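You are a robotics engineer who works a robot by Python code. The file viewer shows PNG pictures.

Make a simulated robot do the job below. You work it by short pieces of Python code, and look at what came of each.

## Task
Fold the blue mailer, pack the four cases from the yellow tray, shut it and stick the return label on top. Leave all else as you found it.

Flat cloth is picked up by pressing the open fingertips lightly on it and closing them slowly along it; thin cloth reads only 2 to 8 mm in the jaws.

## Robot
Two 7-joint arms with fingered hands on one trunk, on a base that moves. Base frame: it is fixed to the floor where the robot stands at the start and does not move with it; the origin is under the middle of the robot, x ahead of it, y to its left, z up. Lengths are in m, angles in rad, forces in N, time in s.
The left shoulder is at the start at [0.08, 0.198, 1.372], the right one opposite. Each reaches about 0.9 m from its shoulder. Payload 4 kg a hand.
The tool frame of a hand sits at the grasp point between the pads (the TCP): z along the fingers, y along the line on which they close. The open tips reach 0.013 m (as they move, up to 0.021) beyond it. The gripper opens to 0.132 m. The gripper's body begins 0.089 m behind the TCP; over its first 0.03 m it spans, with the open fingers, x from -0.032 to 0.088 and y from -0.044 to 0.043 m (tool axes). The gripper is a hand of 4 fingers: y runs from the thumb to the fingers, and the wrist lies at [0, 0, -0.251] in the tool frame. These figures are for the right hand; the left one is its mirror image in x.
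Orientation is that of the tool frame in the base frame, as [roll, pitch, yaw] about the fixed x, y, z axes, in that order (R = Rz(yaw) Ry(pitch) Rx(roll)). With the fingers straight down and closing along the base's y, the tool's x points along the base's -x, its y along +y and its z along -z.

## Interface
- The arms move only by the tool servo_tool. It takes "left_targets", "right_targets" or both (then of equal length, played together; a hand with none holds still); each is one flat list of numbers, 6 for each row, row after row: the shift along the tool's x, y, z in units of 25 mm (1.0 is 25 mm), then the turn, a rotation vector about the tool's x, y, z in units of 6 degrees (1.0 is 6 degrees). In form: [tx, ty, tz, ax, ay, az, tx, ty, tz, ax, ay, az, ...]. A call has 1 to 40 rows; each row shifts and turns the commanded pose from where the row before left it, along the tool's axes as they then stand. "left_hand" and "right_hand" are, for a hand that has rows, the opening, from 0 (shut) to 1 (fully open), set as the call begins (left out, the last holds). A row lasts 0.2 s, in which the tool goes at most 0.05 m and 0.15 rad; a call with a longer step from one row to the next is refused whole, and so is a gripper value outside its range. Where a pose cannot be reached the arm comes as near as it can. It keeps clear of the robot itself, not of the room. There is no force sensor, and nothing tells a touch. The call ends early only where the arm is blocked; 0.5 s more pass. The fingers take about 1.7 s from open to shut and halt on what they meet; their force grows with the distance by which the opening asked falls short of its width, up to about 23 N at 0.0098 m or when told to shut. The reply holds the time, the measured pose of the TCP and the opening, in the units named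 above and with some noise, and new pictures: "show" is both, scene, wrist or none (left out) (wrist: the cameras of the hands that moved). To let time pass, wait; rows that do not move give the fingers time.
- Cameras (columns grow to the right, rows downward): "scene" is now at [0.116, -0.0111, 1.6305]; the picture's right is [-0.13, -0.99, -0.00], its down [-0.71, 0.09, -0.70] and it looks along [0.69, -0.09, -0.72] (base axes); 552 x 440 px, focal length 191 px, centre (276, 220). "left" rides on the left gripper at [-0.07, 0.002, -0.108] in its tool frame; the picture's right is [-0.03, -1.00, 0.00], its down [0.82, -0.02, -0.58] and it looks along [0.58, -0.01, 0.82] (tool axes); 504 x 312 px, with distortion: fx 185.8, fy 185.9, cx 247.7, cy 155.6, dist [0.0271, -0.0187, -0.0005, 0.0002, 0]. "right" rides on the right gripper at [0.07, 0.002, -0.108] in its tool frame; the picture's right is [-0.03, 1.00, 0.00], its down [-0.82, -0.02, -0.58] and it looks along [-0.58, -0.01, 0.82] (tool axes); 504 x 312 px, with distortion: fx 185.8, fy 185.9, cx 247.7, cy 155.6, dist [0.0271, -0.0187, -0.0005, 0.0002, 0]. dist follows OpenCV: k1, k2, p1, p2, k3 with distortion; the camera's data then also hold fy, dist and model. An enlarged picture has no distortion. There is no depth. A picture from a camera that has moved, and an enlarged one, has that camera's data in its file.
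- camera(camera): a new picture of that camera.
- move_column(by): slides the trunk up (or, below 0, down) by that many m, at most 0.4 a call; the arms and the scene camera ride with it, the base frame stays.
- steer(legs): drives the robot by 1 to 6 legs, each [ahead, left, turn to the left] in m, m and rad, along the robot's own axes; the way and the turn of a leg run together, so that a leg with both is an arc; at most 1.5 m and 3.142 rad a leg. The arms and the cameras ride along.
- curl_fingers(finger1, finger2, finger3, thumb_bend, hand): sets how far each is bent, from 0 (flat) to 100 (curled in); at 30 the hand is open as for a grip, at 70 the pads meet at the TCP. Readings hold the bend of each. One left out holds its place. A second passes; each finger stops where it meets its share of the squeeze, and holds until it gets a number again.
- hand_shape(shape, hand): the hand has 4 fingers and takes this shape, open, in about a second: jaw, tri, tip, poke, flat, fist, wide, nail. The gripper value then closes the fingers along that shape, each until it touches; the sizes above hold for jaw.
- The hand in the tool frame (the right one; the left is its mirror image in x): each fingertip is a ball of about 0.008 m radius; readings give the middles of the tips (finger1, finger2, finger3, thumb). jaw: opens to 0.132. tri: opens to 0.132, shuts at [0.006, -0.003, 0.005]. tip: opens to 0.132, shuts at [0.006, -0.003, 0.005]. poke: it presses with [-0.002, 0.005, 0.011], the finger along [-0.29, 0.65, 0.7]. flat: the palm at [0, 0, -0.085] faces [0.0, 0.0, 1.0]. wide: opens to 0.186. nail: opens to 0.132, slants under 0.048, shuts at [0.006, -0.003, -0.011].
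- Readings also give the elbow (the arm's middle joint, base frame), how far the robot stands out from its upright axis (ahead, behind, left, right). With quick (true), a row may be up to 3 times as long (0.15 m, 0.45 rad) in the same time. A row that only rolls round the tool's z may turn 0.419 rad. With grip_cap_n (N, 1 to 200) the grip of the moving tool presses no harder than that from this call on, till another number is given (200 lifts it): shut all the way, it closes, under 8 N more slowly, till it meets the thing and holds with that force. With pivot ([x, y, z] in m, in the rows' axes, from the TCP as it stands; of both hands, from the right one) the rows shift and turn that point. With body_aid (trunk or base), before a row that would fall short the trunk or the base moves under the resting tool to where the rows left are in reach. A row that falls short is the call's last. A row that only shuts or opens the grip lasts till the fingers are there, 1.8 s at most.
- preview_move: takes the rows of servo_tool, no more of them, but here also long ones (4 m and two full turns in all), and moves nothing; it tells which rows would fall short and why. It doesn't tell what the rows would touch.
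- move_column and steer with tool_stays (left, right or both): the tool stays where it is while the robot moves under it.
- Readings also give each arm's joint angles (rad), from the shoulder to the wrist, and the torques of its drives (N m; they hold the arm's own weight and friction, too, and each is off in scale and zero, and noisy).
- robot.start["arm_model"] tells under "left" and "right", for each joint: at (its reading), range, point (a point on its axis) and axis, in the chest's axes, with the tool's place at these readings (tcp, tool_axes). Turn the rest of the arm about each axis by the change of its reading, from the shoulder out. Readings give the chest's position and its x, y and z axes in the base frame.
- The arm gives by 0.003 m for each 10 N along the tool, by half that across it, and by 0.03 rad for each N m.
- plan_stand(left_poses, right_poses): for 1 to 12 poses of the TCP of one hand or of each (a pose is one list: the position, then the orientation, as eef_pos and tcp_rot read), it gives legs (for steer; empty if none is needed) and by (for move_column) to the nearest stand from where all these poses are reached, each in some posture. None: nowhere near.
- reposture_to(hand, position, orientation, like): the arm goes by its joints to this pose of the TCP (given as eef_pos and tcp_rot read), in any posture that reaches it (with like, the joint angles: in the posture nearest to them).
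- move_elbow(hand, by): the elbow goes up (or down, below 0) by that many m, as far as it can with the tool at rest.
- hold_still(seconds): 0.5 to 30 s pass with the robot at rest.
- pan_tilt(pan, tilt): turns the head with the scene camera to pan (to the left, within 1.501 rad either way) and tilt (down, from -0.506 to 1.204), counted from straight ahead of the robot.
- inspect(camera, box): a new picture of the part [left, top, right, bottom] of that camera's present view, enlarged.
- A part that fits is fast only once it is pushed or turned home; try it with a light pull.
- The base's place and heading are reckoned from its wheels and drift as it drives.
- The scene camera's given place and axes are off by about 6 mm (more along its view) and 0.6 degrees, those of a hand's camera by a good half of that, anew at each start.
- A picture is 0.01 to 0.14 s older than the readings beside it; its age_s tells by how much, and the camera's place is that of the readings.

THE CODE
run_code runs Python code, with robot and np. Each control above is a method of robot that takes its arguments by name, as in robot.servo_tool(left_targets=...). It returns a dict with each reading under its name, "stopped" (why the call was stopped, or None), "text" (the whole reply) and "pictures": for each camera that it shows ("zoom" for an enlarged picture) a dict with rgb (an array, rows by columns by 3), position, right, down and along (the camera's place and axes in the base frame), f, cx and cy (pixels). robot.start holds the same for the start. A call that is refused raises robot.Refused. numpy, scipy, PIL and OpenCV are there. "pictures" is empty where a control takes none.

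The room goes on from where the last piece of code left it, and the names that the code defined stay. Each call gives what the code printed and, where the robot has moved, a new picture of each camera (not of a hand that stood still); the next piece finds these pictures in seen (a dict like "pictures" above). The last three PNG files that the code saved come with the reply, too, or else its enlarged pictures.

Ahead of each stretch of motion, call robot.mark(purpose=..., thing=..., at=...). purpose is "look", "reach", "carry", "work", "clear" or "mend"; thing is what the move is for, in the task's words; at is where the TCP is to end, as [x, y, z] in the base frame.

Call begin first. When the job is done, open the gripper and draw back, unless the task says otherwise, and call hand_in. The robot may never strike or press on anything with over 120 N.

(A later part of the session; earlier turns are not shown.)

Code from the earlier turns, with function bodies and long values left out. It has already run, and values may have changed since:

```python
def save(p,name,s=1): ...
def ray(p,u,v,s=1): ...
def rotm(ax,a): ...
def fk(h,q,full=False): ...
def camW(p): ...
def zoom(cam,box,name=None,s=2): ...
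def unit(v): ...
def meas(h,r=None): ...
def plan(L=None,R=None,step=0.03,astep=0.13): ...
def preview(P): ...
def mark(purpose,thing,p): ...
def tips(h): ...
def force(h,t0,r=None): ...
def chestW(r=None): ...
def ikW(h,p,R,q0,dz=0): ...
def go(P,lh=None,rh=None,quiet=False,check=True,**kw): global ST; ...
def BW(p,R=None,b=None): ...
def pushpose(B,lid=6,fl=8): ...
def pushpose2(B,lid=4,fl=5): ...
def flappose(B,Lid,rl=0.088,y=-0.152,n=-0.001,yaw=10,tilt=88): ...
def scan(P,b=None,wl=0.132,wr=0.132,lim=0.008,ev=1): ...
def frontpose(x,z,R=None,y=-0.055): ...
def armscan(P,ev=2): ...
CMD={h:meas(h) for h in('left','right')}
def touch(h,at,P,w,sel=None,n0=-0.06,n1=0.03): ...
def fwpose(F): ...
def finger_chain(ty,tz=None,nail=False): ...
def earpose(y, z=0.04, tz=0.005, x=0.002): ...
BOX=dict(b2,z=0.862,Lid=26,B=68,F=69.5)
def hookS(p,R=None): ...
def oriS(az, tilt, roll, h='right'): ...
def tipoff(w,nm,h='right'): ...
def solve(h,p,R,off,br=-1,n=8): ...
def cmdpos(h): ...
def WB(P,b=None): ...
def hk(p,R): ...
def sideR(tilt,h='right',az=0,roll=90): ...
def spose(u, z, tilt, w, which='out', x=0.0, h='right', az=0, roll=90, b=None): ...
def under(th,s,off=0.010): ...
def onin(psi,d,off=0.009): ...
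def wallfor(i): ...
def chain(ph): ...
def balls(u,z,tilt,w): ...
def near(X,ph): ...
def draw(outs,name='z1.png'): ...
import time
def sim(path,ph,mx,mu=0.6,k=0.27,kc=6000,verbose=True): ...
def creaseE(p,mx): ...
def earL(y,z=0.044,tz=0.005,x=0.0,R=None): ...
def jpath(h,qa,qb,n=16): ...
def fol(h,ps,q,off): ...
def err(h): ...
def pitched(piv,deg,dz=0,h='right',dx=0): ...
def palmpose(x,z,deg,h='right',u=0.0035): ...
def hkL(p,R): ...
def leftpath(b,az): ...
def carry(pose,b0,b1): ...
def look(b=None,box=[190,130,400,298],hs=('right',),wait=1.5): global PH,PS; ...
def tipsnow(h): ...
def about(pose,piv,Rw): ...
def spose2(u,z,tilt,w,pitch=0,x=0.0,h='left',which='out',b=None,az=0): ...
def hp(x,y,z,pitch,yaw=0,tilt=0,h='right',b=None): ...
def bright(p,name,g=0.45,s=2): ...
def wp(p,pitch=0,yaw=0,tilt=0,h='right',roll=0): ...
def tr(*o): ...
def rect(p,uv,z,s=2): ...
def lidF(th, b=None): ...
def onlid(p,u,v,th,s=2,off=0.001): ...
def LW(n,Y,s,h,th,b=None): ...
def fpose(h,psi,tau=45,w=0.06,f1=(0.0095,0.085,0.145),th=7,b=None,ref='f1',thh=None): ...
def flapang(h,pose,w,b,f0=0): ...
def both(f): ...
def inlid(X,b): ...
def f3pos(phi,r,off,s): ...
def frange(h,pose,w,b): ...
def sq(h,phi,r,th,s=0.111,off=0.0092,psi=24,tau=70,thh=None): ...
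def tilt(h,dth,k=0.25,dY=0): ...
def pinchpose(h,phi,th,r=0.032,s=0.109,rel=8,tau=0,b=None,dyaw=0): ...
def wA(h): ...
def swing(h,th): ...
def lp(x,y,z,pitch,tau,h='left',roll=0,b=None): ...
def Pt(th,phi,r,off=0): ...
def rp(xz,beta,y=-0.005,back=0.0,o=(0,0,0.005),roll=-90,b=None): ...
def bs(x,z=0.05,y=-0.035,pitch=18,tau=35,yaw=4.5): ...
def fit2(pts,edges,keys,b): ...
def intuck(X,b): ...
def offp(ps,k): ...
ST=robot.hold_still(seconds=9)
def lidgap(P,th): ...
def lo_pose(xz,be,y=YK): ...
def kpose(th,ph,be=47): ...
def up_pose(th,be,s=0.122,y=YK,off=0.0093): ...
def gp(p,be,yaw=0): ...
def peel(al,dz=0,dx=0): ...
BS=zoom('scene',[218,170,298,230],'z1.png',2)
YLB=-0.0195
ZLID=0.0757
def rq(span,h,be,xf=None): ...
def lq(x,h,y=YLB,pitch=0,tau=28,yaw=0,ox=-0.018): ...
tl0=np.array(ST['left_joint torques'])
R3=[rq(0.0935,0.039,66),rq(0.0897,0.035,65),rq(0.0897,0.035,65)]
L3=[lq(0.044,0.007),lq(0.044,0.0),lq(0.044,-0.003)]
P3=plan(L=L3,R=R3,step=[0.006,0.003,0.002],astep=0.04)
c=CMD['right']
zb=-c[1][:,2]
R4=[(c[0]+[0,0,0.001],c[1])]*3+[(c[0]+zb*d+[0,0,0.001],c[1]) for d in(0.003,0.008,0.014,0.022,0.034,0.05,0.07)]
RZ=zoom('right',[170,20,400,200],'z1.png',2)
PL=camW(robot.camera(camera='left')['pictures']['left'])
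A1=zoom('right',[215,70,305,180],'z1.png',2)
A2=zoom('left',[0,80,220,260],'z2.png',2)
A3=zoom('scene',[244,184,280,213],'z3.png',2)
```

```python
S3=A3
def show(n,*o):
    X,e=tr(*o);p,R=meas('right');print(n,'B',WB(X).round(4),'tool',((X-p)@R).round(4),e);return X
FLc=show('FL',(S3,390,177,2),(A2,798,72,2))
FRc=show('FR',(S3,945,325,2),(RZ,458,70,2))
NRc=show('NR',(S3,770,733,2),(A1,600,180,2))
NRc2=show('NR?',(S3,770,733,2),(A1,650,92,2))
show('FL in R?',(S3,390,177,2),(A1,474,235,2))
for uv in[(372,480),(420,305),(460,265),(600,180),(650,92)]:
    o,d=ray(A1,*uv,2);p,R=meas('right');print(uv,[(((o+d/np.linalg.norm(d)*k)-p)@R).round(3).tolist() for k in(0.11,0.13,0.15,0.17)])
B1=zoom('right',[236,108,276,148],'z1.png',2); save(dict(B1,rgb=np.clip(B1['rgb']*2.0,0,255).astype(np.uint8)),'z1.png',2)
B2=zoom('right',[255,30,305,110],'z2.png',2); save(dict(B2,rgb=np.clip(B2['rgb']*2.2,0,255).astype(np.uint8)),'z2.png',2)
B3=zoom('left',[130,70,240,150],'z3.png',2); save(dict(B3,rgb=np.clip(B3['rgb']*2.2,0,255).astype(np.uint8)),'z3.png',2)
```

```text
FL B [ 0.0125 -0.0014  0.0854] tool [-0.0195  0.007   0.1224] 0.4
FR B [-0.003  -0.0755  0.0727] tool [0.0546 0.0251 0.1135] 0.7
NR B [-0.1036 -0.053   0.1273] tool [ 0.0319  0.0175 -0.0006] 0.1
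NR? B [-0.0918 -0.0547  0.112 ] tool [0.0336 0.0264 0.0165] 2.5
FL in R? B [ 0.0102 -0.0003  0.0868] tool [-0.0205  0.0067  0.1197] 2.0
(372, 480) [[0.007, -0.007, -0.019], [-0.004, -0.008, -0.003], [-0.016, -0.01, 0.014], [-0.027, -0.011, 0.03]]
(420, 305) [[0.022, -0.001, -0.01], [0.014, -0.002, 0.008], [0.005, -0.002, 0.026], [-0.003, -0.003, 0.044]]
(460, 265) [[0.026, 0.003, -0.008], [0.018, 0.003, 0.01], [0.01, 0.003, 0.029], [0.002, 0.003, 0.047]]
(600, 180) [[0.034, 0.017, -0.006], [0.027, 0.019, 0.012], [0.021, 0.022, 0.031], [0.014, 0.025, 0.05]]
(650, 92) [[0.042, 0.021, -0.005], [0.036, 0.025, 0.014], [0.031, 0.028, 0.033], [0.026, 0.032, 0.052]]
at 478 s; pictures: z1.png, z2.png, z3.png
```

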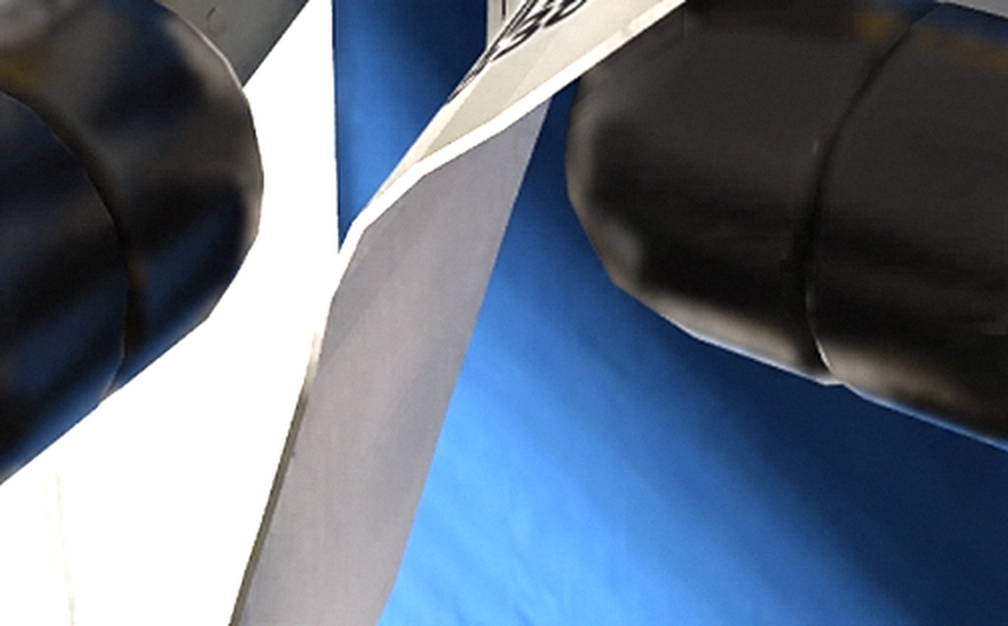

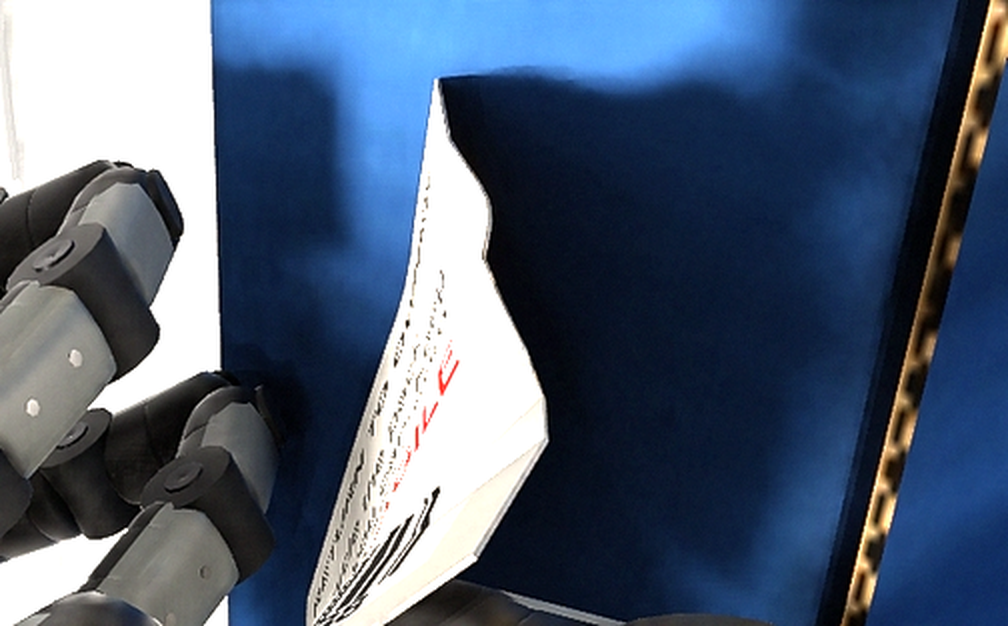

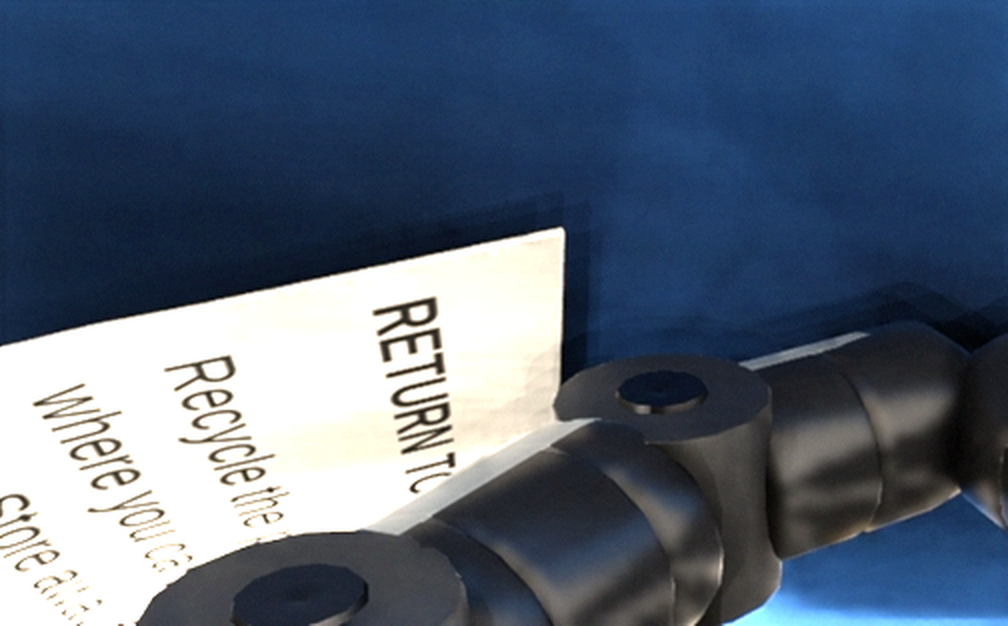

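```python
mark('mend','the return label',CMD['right'][0])
go({'right':[CMD['right']]},rh=0.0,grip_cap_n=6)
time.sleep(1.5)
RZ=zoom('right',[170,20,400,200],'z1.png',2)
PL=camW(robot.camera(camera='left')['pictures']['left']);save(PL,'z2.png',2)
SS=zoom('scene',[218,165,298,229],'z3.png',2)
print(ST['right_fingertips'],ST['right_bend'],ST['time'] if 'time' in ST else '')
```

```text
right pos [ 0.4259 -0.0632  1.0053] err mm [ 1.6 -0.5 -0.3] rot err deg [ 0.  -0.3  0.1] w 0.0017 q [-0.977, -0.59, 0.977, 1.557, -0.49, -1.459, -1.778] tau [0.21, 7.28, 8.61, 6.66, -0.55, 0.26, -0.12]
[[0.0177, 0.0113, 0.0046], [-0.0172, 0.0069, 0.0047], [-0.0179, -0.0045, 0.0051], [0.0178, -0.0039, 0.0045]] [69.0, 70.0, 71.0, 72.0] 479.3
at 479 s; pictures: scene, right, z1.png, z2.png, z3.png
```

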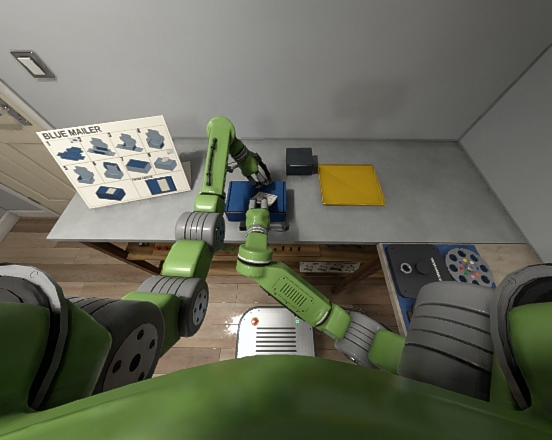

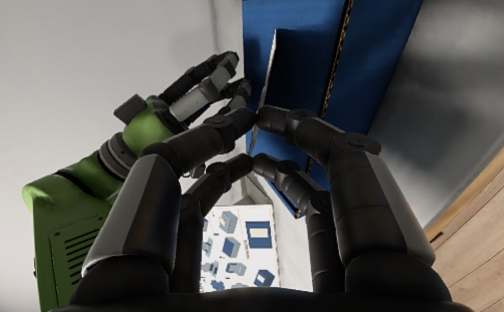

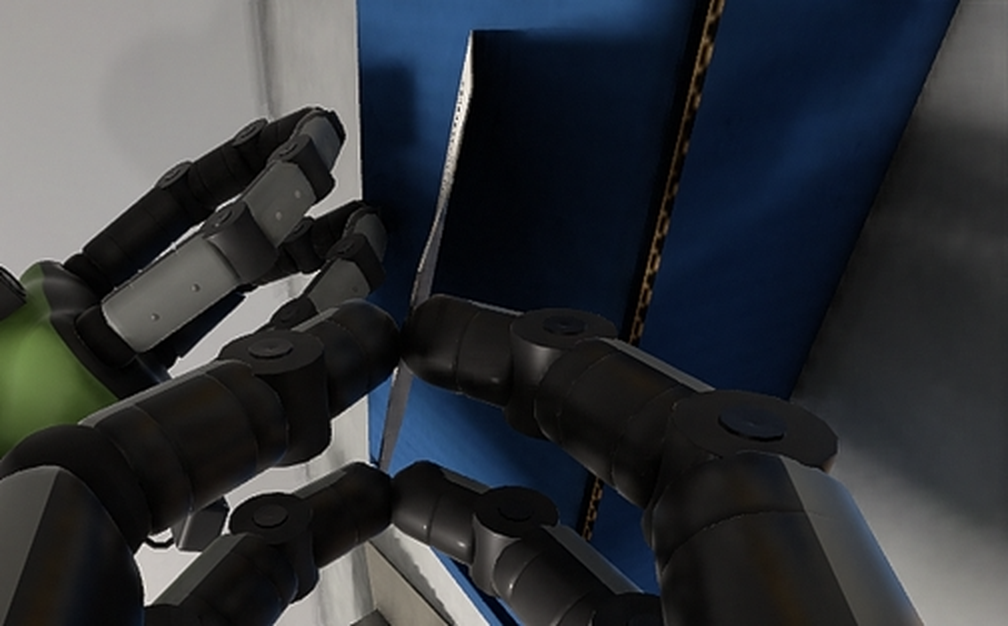

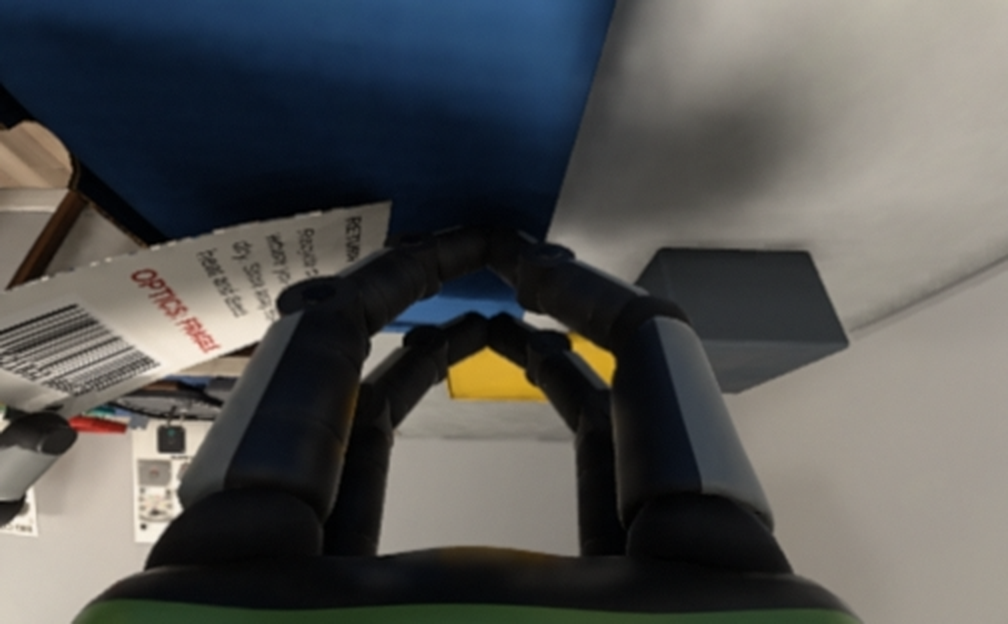

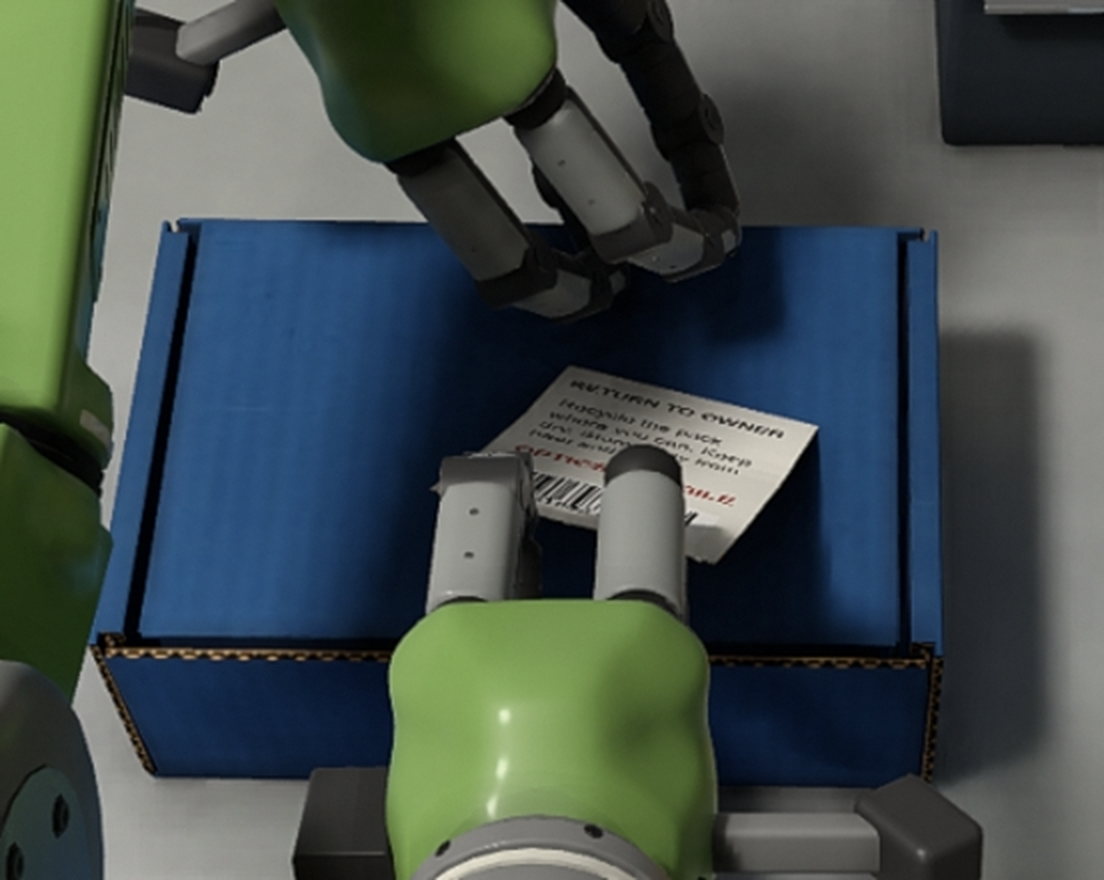

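```python
def onB(p,u,v,z): 
    o,d=ray(p,u,v,2);return o+d*(z-o[2])/d[2]
cs=[onB(SS,163,226,0.938),onB(SS,936,231,0.938),onB(SS,943,655,0.938),onB(SS,91,644,0.938)]
S0=[onB(BS,150,166,0.938),onB(BS,926,155,0.938),onB(BS,947,574,0.938),onB(BS,93,587,0.938)]
cs=np.array(cs);S0=np.array(S0);print(cs.round(4),S0.round(4))
yw=lambda c:np.degrees(np.arctan2(-((c[0]-c[1])+(c[3]-c[2]))[0],((c[0]-c[1])+(c[3]-c[2]))[1]))
print(cs.mean(0),S0.mean(0),yw(cs),yw(S0))
BOX1=dict(BOX);BOX.update(x=BOX1['x']+(cs.mean(0)-S0.mean(0))[0],y=BOX1['y']+(cs.mean(0)-S0.mean(0))[1],yaw=BOX1['yaw']+yw(cs)-yw(S0));print(BOX['x'],BOX['y'],BOX['yaw'])
FLc=show('FL',(SS,570,366,2),(PL,390,201,2))
FRc=show('FR',(SS,818,427,2),(RZ,472,31,2))
NLc=show('NL',(SS,431,489,2),(RZ,383,470,2))
B1=zoom('right',[225,85,295,175],'z1.png',2); save(dict(B1,rgb=np.clip(B1['rgb']*2.0,0,255).astype(np.uint8)),'z1.png',2)
B2=zoom('left',[0,130,110,250],'z2.png',2); save(dict(B2,rgb=np.clip(B2['rgb']*1.5,0,255).astype(np.uint8)),'z2.png',2)
S3=zoom('scene',[244,184,280,213],'z3.png',2)
```

```text
[[ 0.5874  0.0737  0.938 ]
 [ 0.5839 -0.1621  0.938 ]
 [ 0.4318 -0.1591  0.938 ]
 [ 0.4369  0.0765  0.938 ]] [[ 0.5949  0.0776  0.938 ]
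 [ 0.5978 -0.159   0.938 ]
 [ 0.4458 -0.1603  0.938 ]
 [ 0.443   0.0758  0.938 ]]
[ 0.51   -0.0428  0.938 ] [ 0.5204 -0.0415  0.938 ] -1.0421846804568882 0.6829031964431878
0.5111624594878876 -0.042484817705683846 -1.025087876900076
FL B [ 0.021  -0.0094  0.0767] tool [-0.0093  0.0161  0.1244] 0.4
FR B [ 0.0028 -0.0838  0.073 ] tool [0.0644 0.028  0.1072] 0.9
NL B [-0.0524  0.0168  0.1235] tool [-0.0379  0.0039  0.039 ] 4.5
at 479 s; pictures: z1.png, z2.png, z3.png
```

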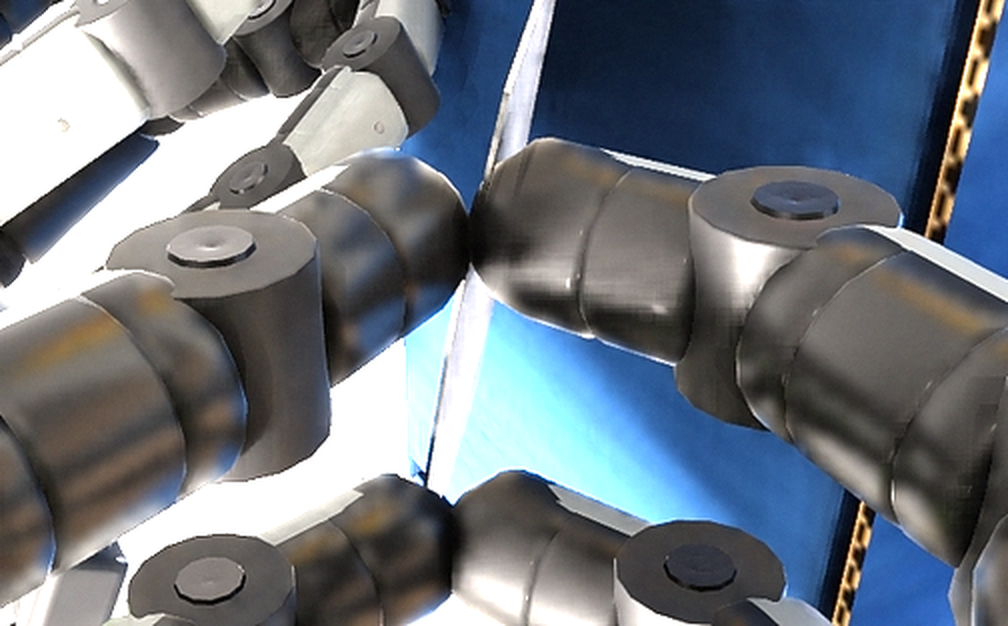

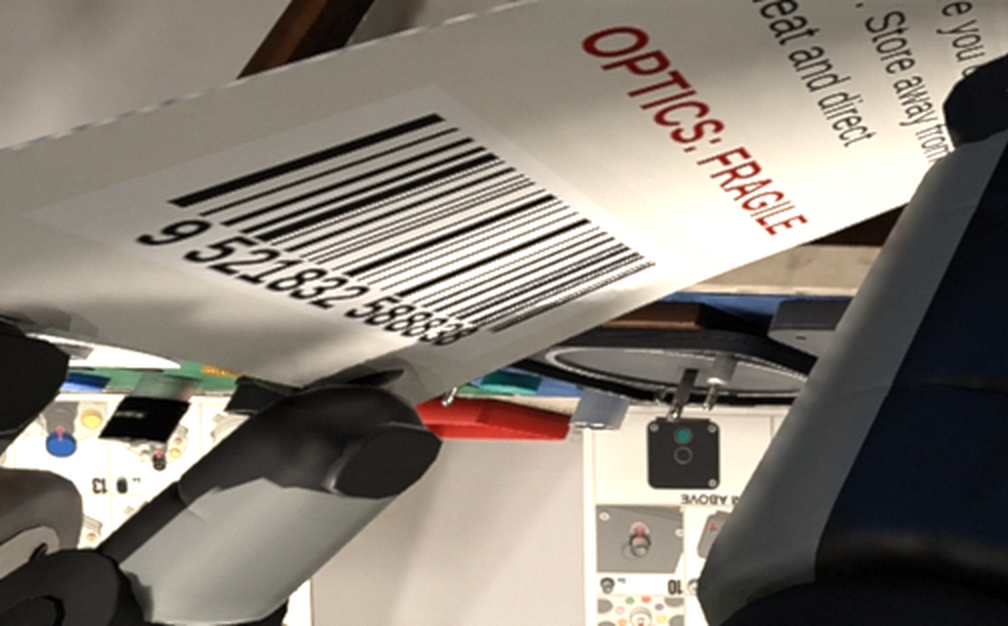

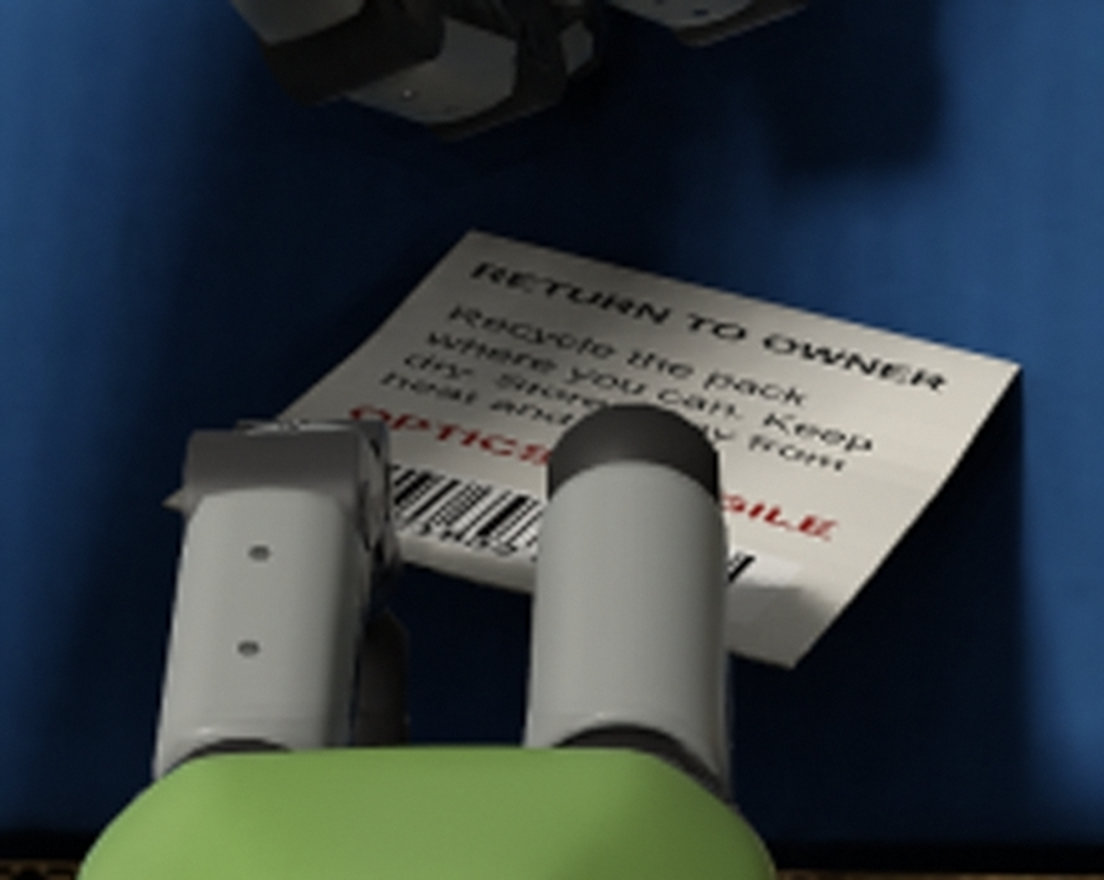

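```python
OP=np.array([0.0178,0.0037,0.0045])
def rs(p,be,yaw):   # pinch point (B frame), pitch, yaw relative to the box
    R=rotm([0,0,1],np.radians(yaw))@rotm([0,1,0],-np.radians(be))@sideR(0)@rotm([0,0,1],np.radians(-90))
    return BW(np.array(p)-R@OP,R)
c=CMD['right'];pp=WB(c[0]+c[1]@OP);y0=BOX1['yaw']-BOX['yaw'];print(pp,y0,rs(pp,65,y0)[0]-c[0])
R5=[rs(pp+[0,0,0.012],67,y0),rs(pp+[0.003,0,0.024],71,y0+3)]
cl=CMD['left']
L5=[(cl[0]+[0,0,0.022],cl[1]),lq(0.082,0.045)]
P5=plan(L=L5,R=R5,step=0.008,astep=0.03);print(len(P5['left']))
mark('mend','the return label',R5[-1][0])
go(P5)
time.sleep(1.2)
RZ=zoom('right',[170,20,400,200],'z1.png',2)
PL=camW(robot.camera(camera='left')['pictures']['left']);save(PL,'z2.png',2)
SS=zoom('scene',[218,165,298,229],'z3.png',2)
print(ST['right_fingertips'],ST['right_bend'])
```

```text
[-0.0835 -0.0395  0.1384] 1.725087876900076 [-0.  0.  0.]
8
left pos [ 0.5928 -0.0766  1.0045] err mm [0.3 0.4 0.9] rot err deg [-0.1  0.2  0.4] w 0.0 q [-0.063, 0.583, 0.731, 0.572, 1.349, -2.302, -2.1] tau [-0.8, 18.36, 12.59, 6.42, 0.54, 0.36, 0.11]
right pos [ 0.4253 -0.0639  1.03  ] err mm [-0.4 -0.9  0.7] rot err deg [-0.1 -0.2 -0.2] w 0.0 q [-0.984, -0.635, 0.962, 1.623, -0.597, -1.346, -1.817] tau [-0.39, 5.97, 8.25, 7.29, -0.59, 0.24, -0.12]
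[[0.0182, 0.0101, 0.0036], [-0.0172, 0.0069, 0.0047], [-0.0182, -0.0036, 0.0051], [0.0184, -0.0038, 0.0039]] [69.0, 70.0, 71.0, 70.0]
at 482 s; pictures: scene, right, left, z1.png, z2.png, z3.png
```

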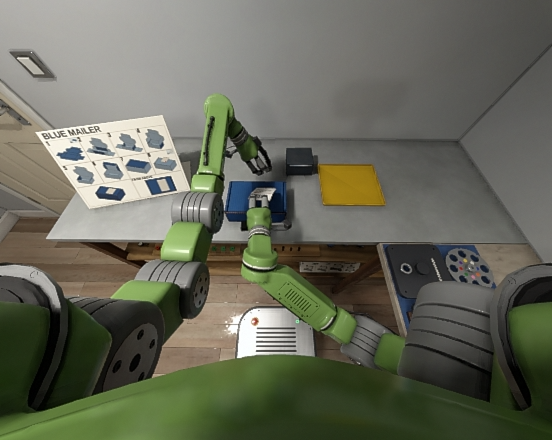

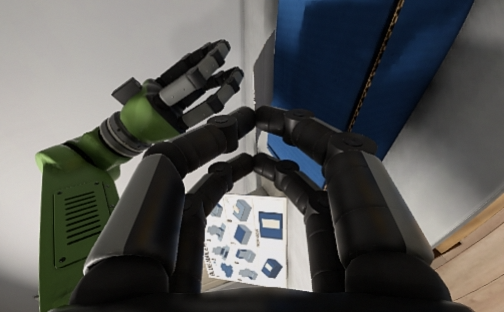

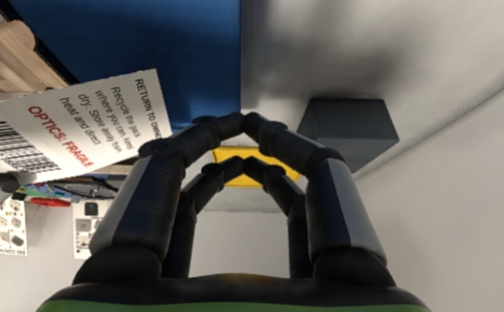

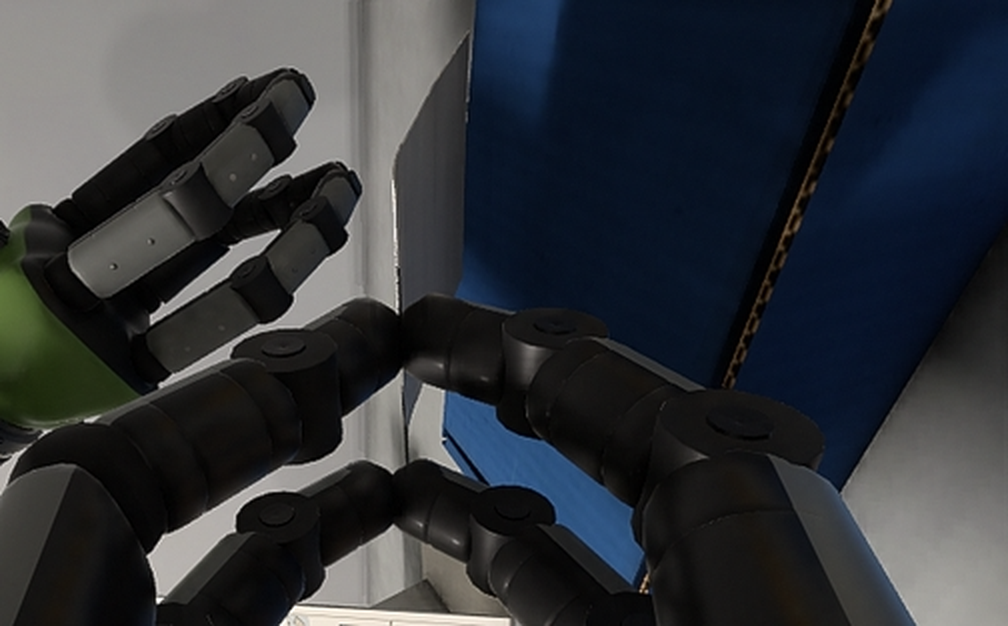

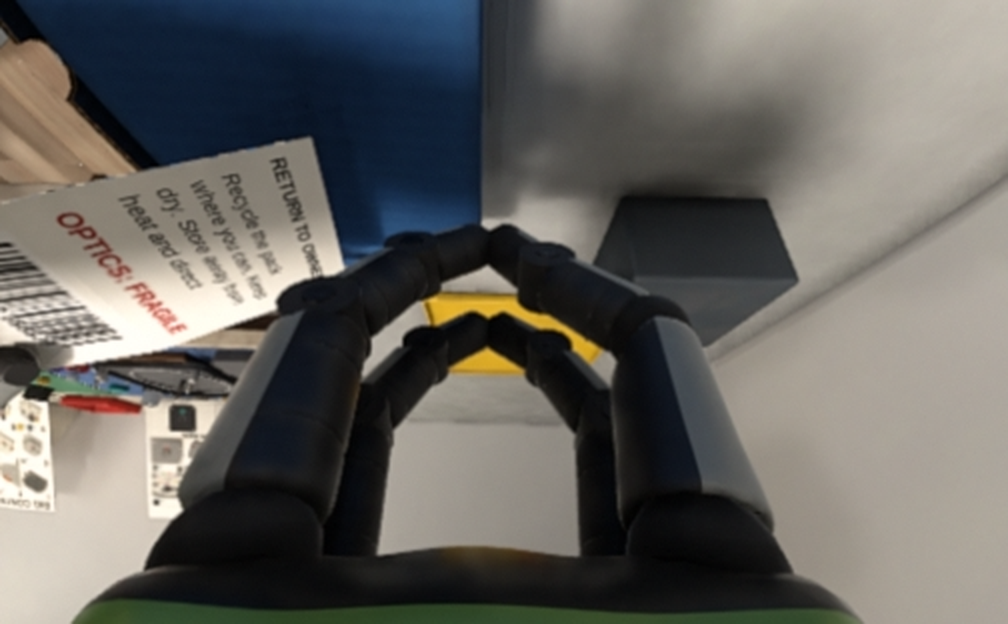

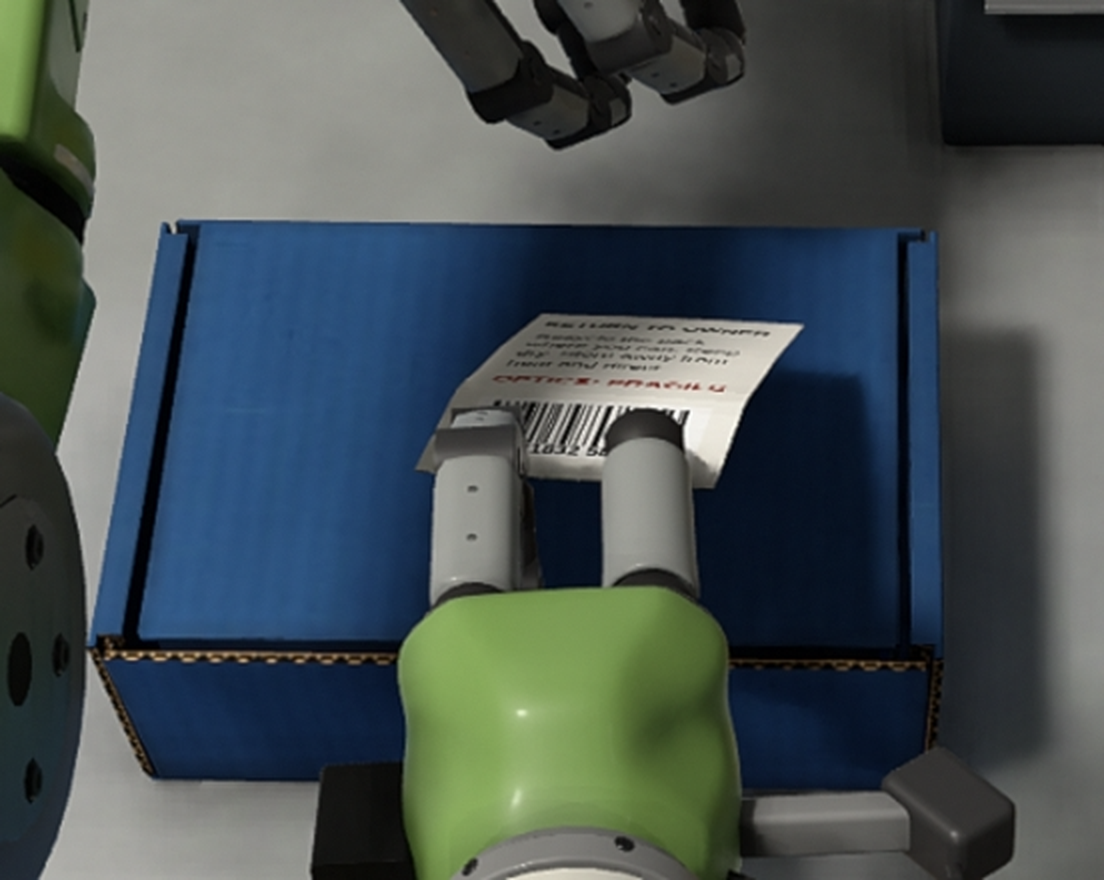

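```python
FLc=show('FL',(SS,541,314,2),(PL,311,137,2))
FRc=show('FR',(SS,803,324,2),(RZ,470,31,2))
show('FL r',(SS,541,314,2),(RZ,461,275,2))
NRc=show('NR',(SS,713,488,2),(RZ,397,262,2))
NLc=show('NL',(SS,416,468,2),(RZ,409,455,2))
p,R=meas('right');print(WB(p+R@OP))
B1=zoom('right',[225,85,295,175],'z1.png',2); save(dict(B1,rgb=np.clip(B1['rgb']*2.0,0,255).astype(np.uint8)),'z1.png',2)
B2=zoom('left',[0,150,60,210],'z2.png',2); save(dict(B2,rgb=np.clip(B2['rgb']*1.5,0,255).astype(np.uint8)),'z2.png',2)
```

```text
FL B [ 0.0217 -0.0038  0.1011] tool [-0.0107  0.0284  0.1241] 0.5
FR B [ 0.0154 -0.0793  0.1053] tool [0.064  0.0285 0.1111] 0.8
FL r B [ 0.0267 -0.0031  0.0952] tool [-0.011   0.0324  0.1308] 0.7
NR B [-0.0821 -0.0577  0.1624] tool [0.0349 0.0052 0.0023] 0.5
NL B [-0.0554  0.0158  0.1423] tool [-0.0363  0.0136  0.0396] 7.8
[-0.0809 -0.0404  0.1631]
at 482 s; pictures: z1.png, z2.png
```

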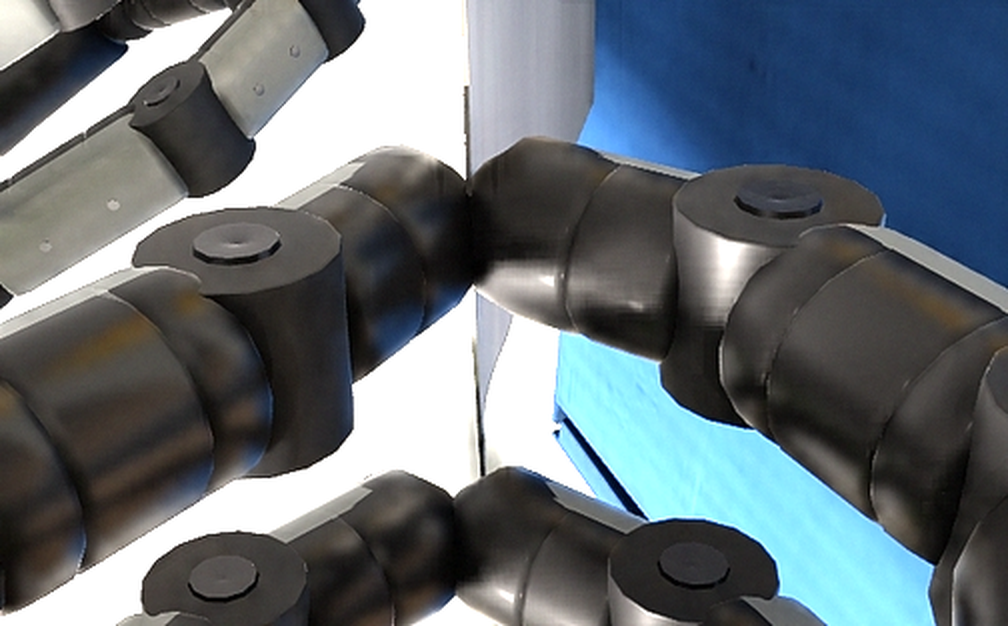

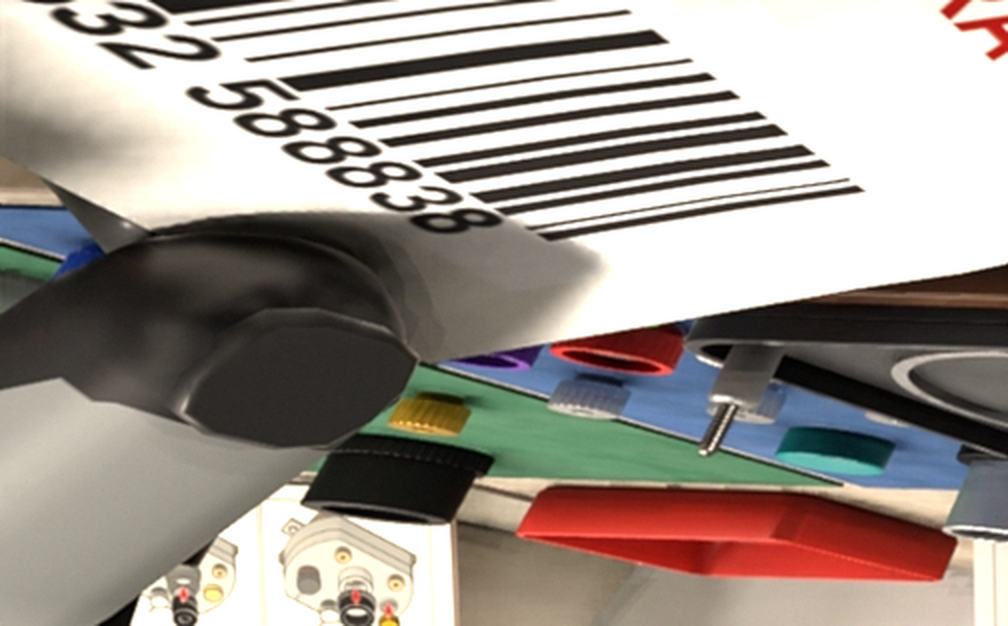

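```python
GAM=-12.5;YP=-0.0375;XF=0.0595
def rs2(span,h,be,o=None,gam=None,y=None):
    R=rotm([0,1,0],-np.radians(be))@sideR(0)@rotm([0,0,1],np.radians(-90))@rotm([0,1,0],np.radians(GAM if gam is None else gam))
    return BW(np.array([XF-span,YP if y is None else y,ZLID+h])-R@(OP if o is None else np.array(o)),R)
def lv(x,h,y=YLB): return lq(x,h,y,tau=0,ox=0)
R6=[rs2(0.0974,0.070,71)];L6=[lv(0.078,0.05)]
P6=plan(L=L6,R=R6,step=0.008,astep=0.08);print(len(P6['left']))
Pall=plan(L=L6+[lv(0.045,0.02),lv(0.041,0)],R=R6+[rs2(0.1055,0.042,60),rs2(0.1035,0.030,50)],step=0.012,astep=0.08)
scan(Pall,BOX,wl=0,wr=0.0,lim=0.02)
q=np.array(ST['left_joint angles']);qr=np.array(ST['right_joint angles'])
for i in range(len(Pall['left'])):
    q,e=ikW('left',*Pall['left'][i],q);qr,e=ikW('right',*Pall['right'][i],qr)
    a=fk('left',q,True)[2]+chestW();c_=fk('right',qr,True)[2]+chestW()
    if i%3==0 or i==len(Pall['left'])-1: print(i,q.round(2),a[3].round(3),a[4].round(3),c_[5].round(3),np.linalg.norm(a[3]-c_[5]).round(3),np.linalg.norm(a[4]-c_[5]).round(3))
preview(Pall)
mark('mend','the return label',R6[-1][0])
go(P6)
time.sleep(1.2)
RZ=zoom('right',[170,0,400,200],'z1.png',2)
PL=camW(robot.camera(camera='left')['pictures']['left']);save(PL,'z2.png',2)
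SS=zoom('scene',[218,165,298,229],'z3.png',2)
```

```text
7
11 {'left': {'Lid': ('f3tip', 15)}, 'right': {'F': ('f11', 19)}}
12 {'left': {'B': ('th2', 20), 'Lid': ('f3tip', 8), 'hand': ('f20', 20)}, 'right': {'F': ('f11', 17), 'hand': ('th2', 20)}}
13 {'left': {'B': ('th2', 15), 'Lid': ('f3tip', 1), 'hand': ('f20', 16)}, 'right': {'F': ('f11', 15), 'Lid': ('f11', 18), 'Tk': ('f11', 18), 'hand': ('th2', 16)}}
0 [-0.1   0.6   0.72  0.57  1.28 -2.31 -2.09] [0.294 0.056 1.171] [0.398 0.046 1.167] [ 0.195 -0.083  1.109] 0.182 0.248
3 [-0.17  0.64  0.72  0.56  1.12 -2.39 -2.02] [0.296 0.035 1.18 ] [0.399 0.017 1.179] [ 0.214 -0.098  1.101] 0.175 0.231
6 [-0.25  0.69  0.68  0.53  0.94 -2.44 -1.97] [0.298 0.012 1.187] [ 0.399 -0.014  1.185] [ 0.233 -0.113  1.094] 0.169 0.213
9 [-0.26  0.52  0.78  0.61  0.96 -2.47 -1.93] [0.275 0.015 1.161] [ 0.375 -0.012  1.16 ] [ 0.242 -0.113  1.106] 0.143 0.176
12 [-0.27  0.45  0.79  0.66  0.94 -2.44 -1.95] [0.264 0.017 1.144] [ 0.364 -0.011  1.141] [ 0.264 -0.114  1.126] 0.132 0.144
13 [-0.27  0.44  0.77  0.67  0.93 -2.43 -1.96] [0.262 0.017 1.14 ] [ 0.362 -0.01   1.136] [ 0.274 -0.114  1.133] 0.132 0.136
14 rows: every row is in reach
left fingertips at the last pose, as now bent (base frame): [[0.841, -0.104, 0.946], [0.846, -0.139, 0.946], [0.857, -0.138, 0.946], [0.852, -0.102, 0.946]]
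right fingertips at the last pose, as now bent (base frame): [[0.764, -0.151, 0.963], [0.756, -0.117, 0.969], [0.763, -0.116, 0.978], [0.772, -0.15, 0.973]]
left pos [ 0.5888 -0.0654  1.001 ] err mm [ 0.  -2.   0.3] rot err deg [ 0.   0.1 -0.1] w 0.0 q [-0.25, 0.674, 0.703, 0.531, 0.949, -2.456, -1.957] tau [-0.51, 18.72, 12.93, 6.67, 0.11, -0.01, 0.15]
right pos [ 0.467  -0.0645  1.0141] err mm [ 0.7 -1.7  0.2] rot err deg [ 0.1 -0.2  0.2] w 0.0 q [-0.778, -0.634, 0.937, 1.593, -0.475, -0.988, -2.07] tau [-0.58, 6.34, 8.11, 7.13, -0.53, 0.53, -0.11]
at 484 s; pictures: scene, right, left, z1.png, z2.png, z3.png
```

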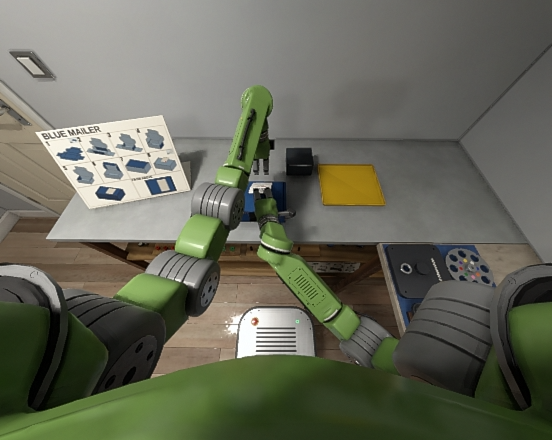

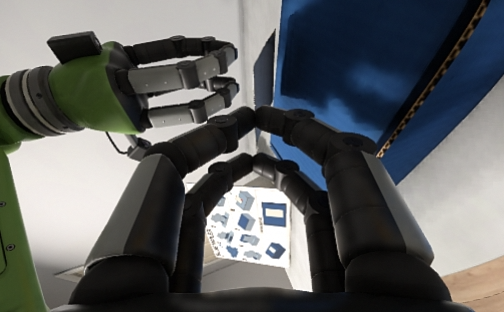

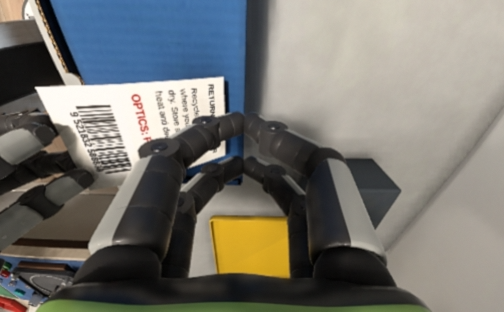

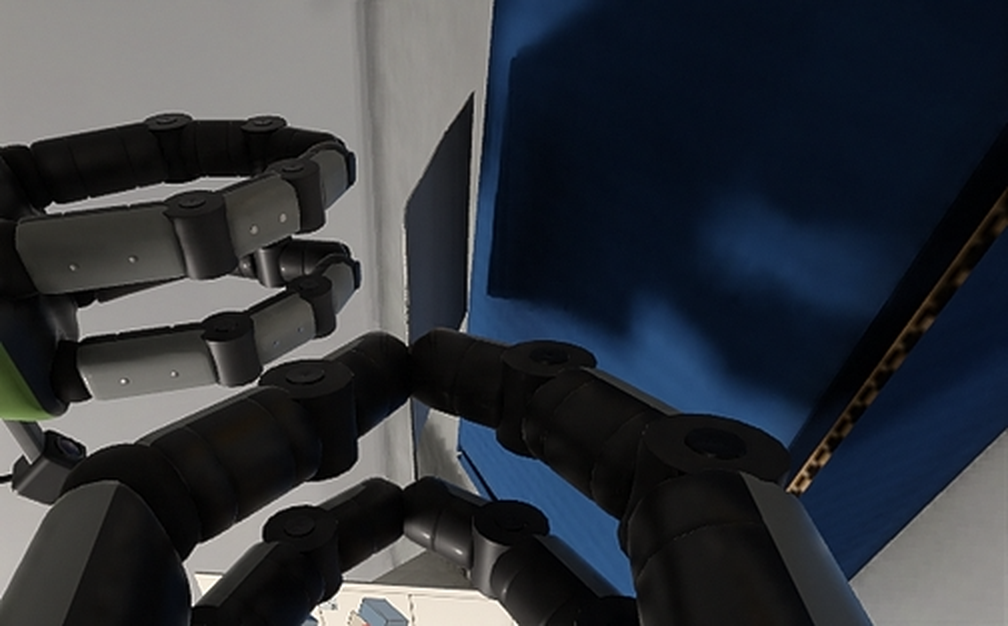

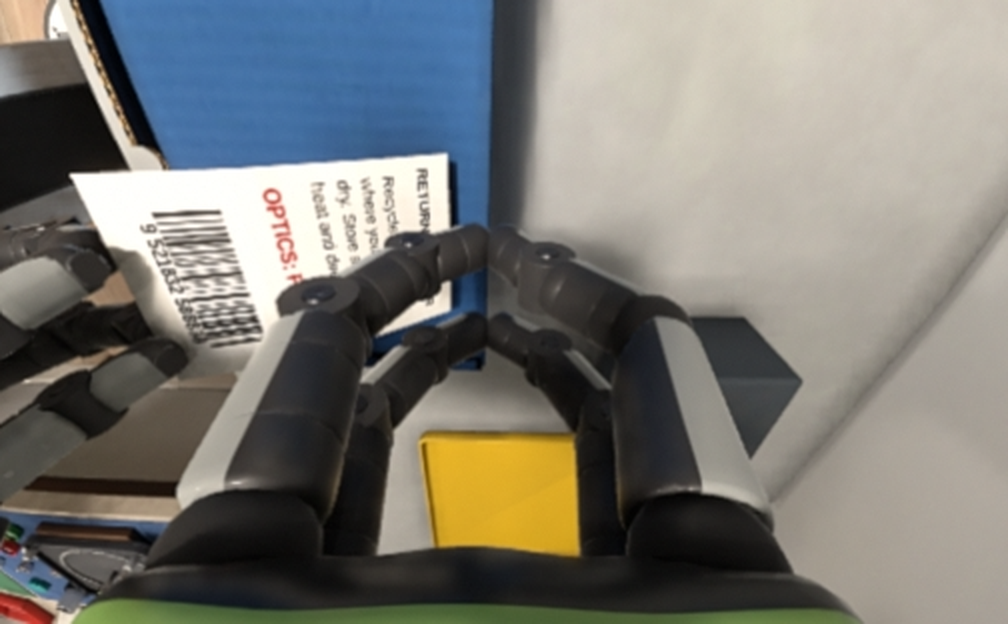

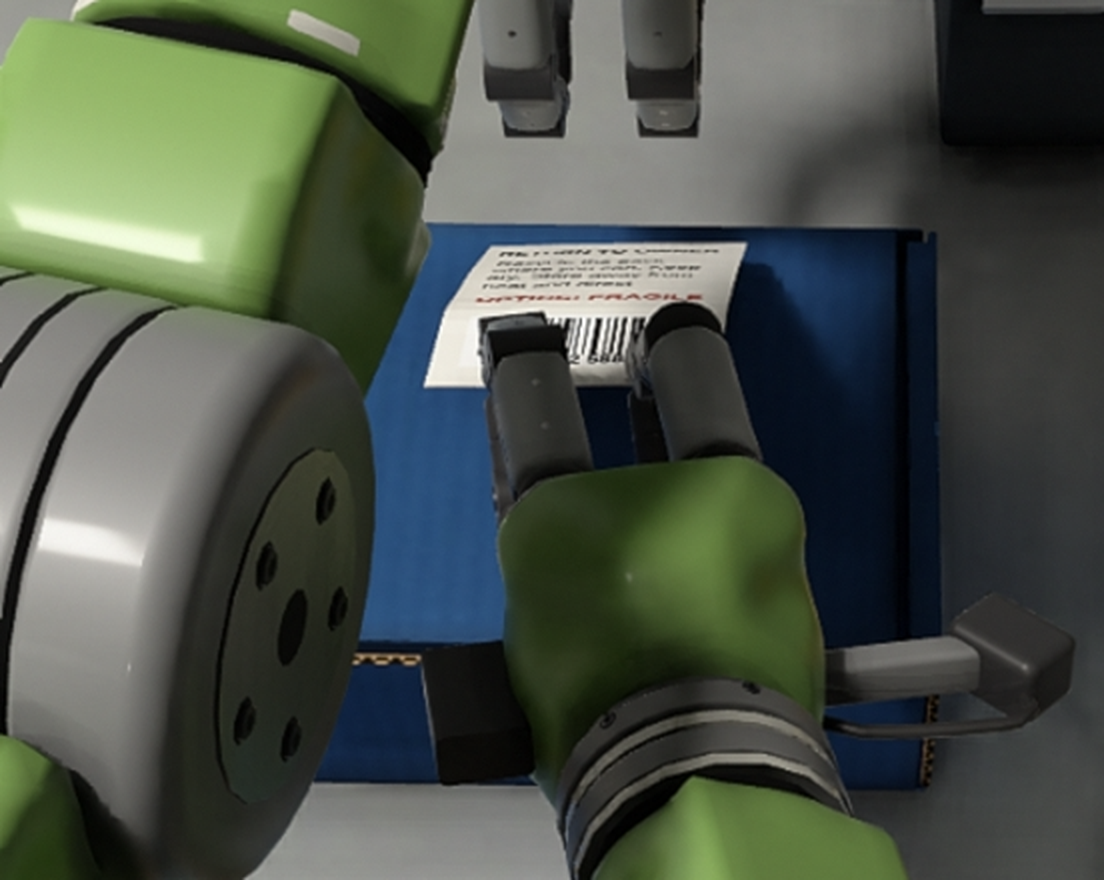

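```python
FLc=show('FL',(SS,492,245,2),(PL,447,153,2))
FRc=show('FR',(SS,747,242,2),(PL,451,312,2))
show('FR',(RZ,474,91,2),(PL,451,312,2))
NLc=show('NL',(SS,424,387,2),(PL,70,174,2))
p,R=meas('right');print(WB(p+R@OP))
for uv in[(492,20),(489,210)]: print(WB(onB(PL,*uv,0.9372)).round(4))
for uv in[(492,224),(747,227)]: print(WB(onB(SS,*uv,0.9372)).round(4))
```

```text
FL B [0.0579 0.0143 0.088 ] tool [-0.0106  0.0278  0.1222] 0.2
FR B [ 0.0565 -0.0614  0.0914] tool [0.0628 0.0251 0.1033] 0.5
FR B [ 0.0563 -0.0628  0.0896] tool [0.0642 0.0268 0.1033] 0.6
NL B [-0.0374  0.0192  0.1433] tool [-0.0391  0.0063  0.0179] 0.4
[-0.0371 -0.0392  0.1459]
[0.0748 0.0569 0.0752]
[ 0.0747 -0.013   0.0752]
[0.0772 0.0168 0.0752]
[ 0.0769 -0.061   0.0752]
at 484 s; pictures: none, as the robot has not moved
```

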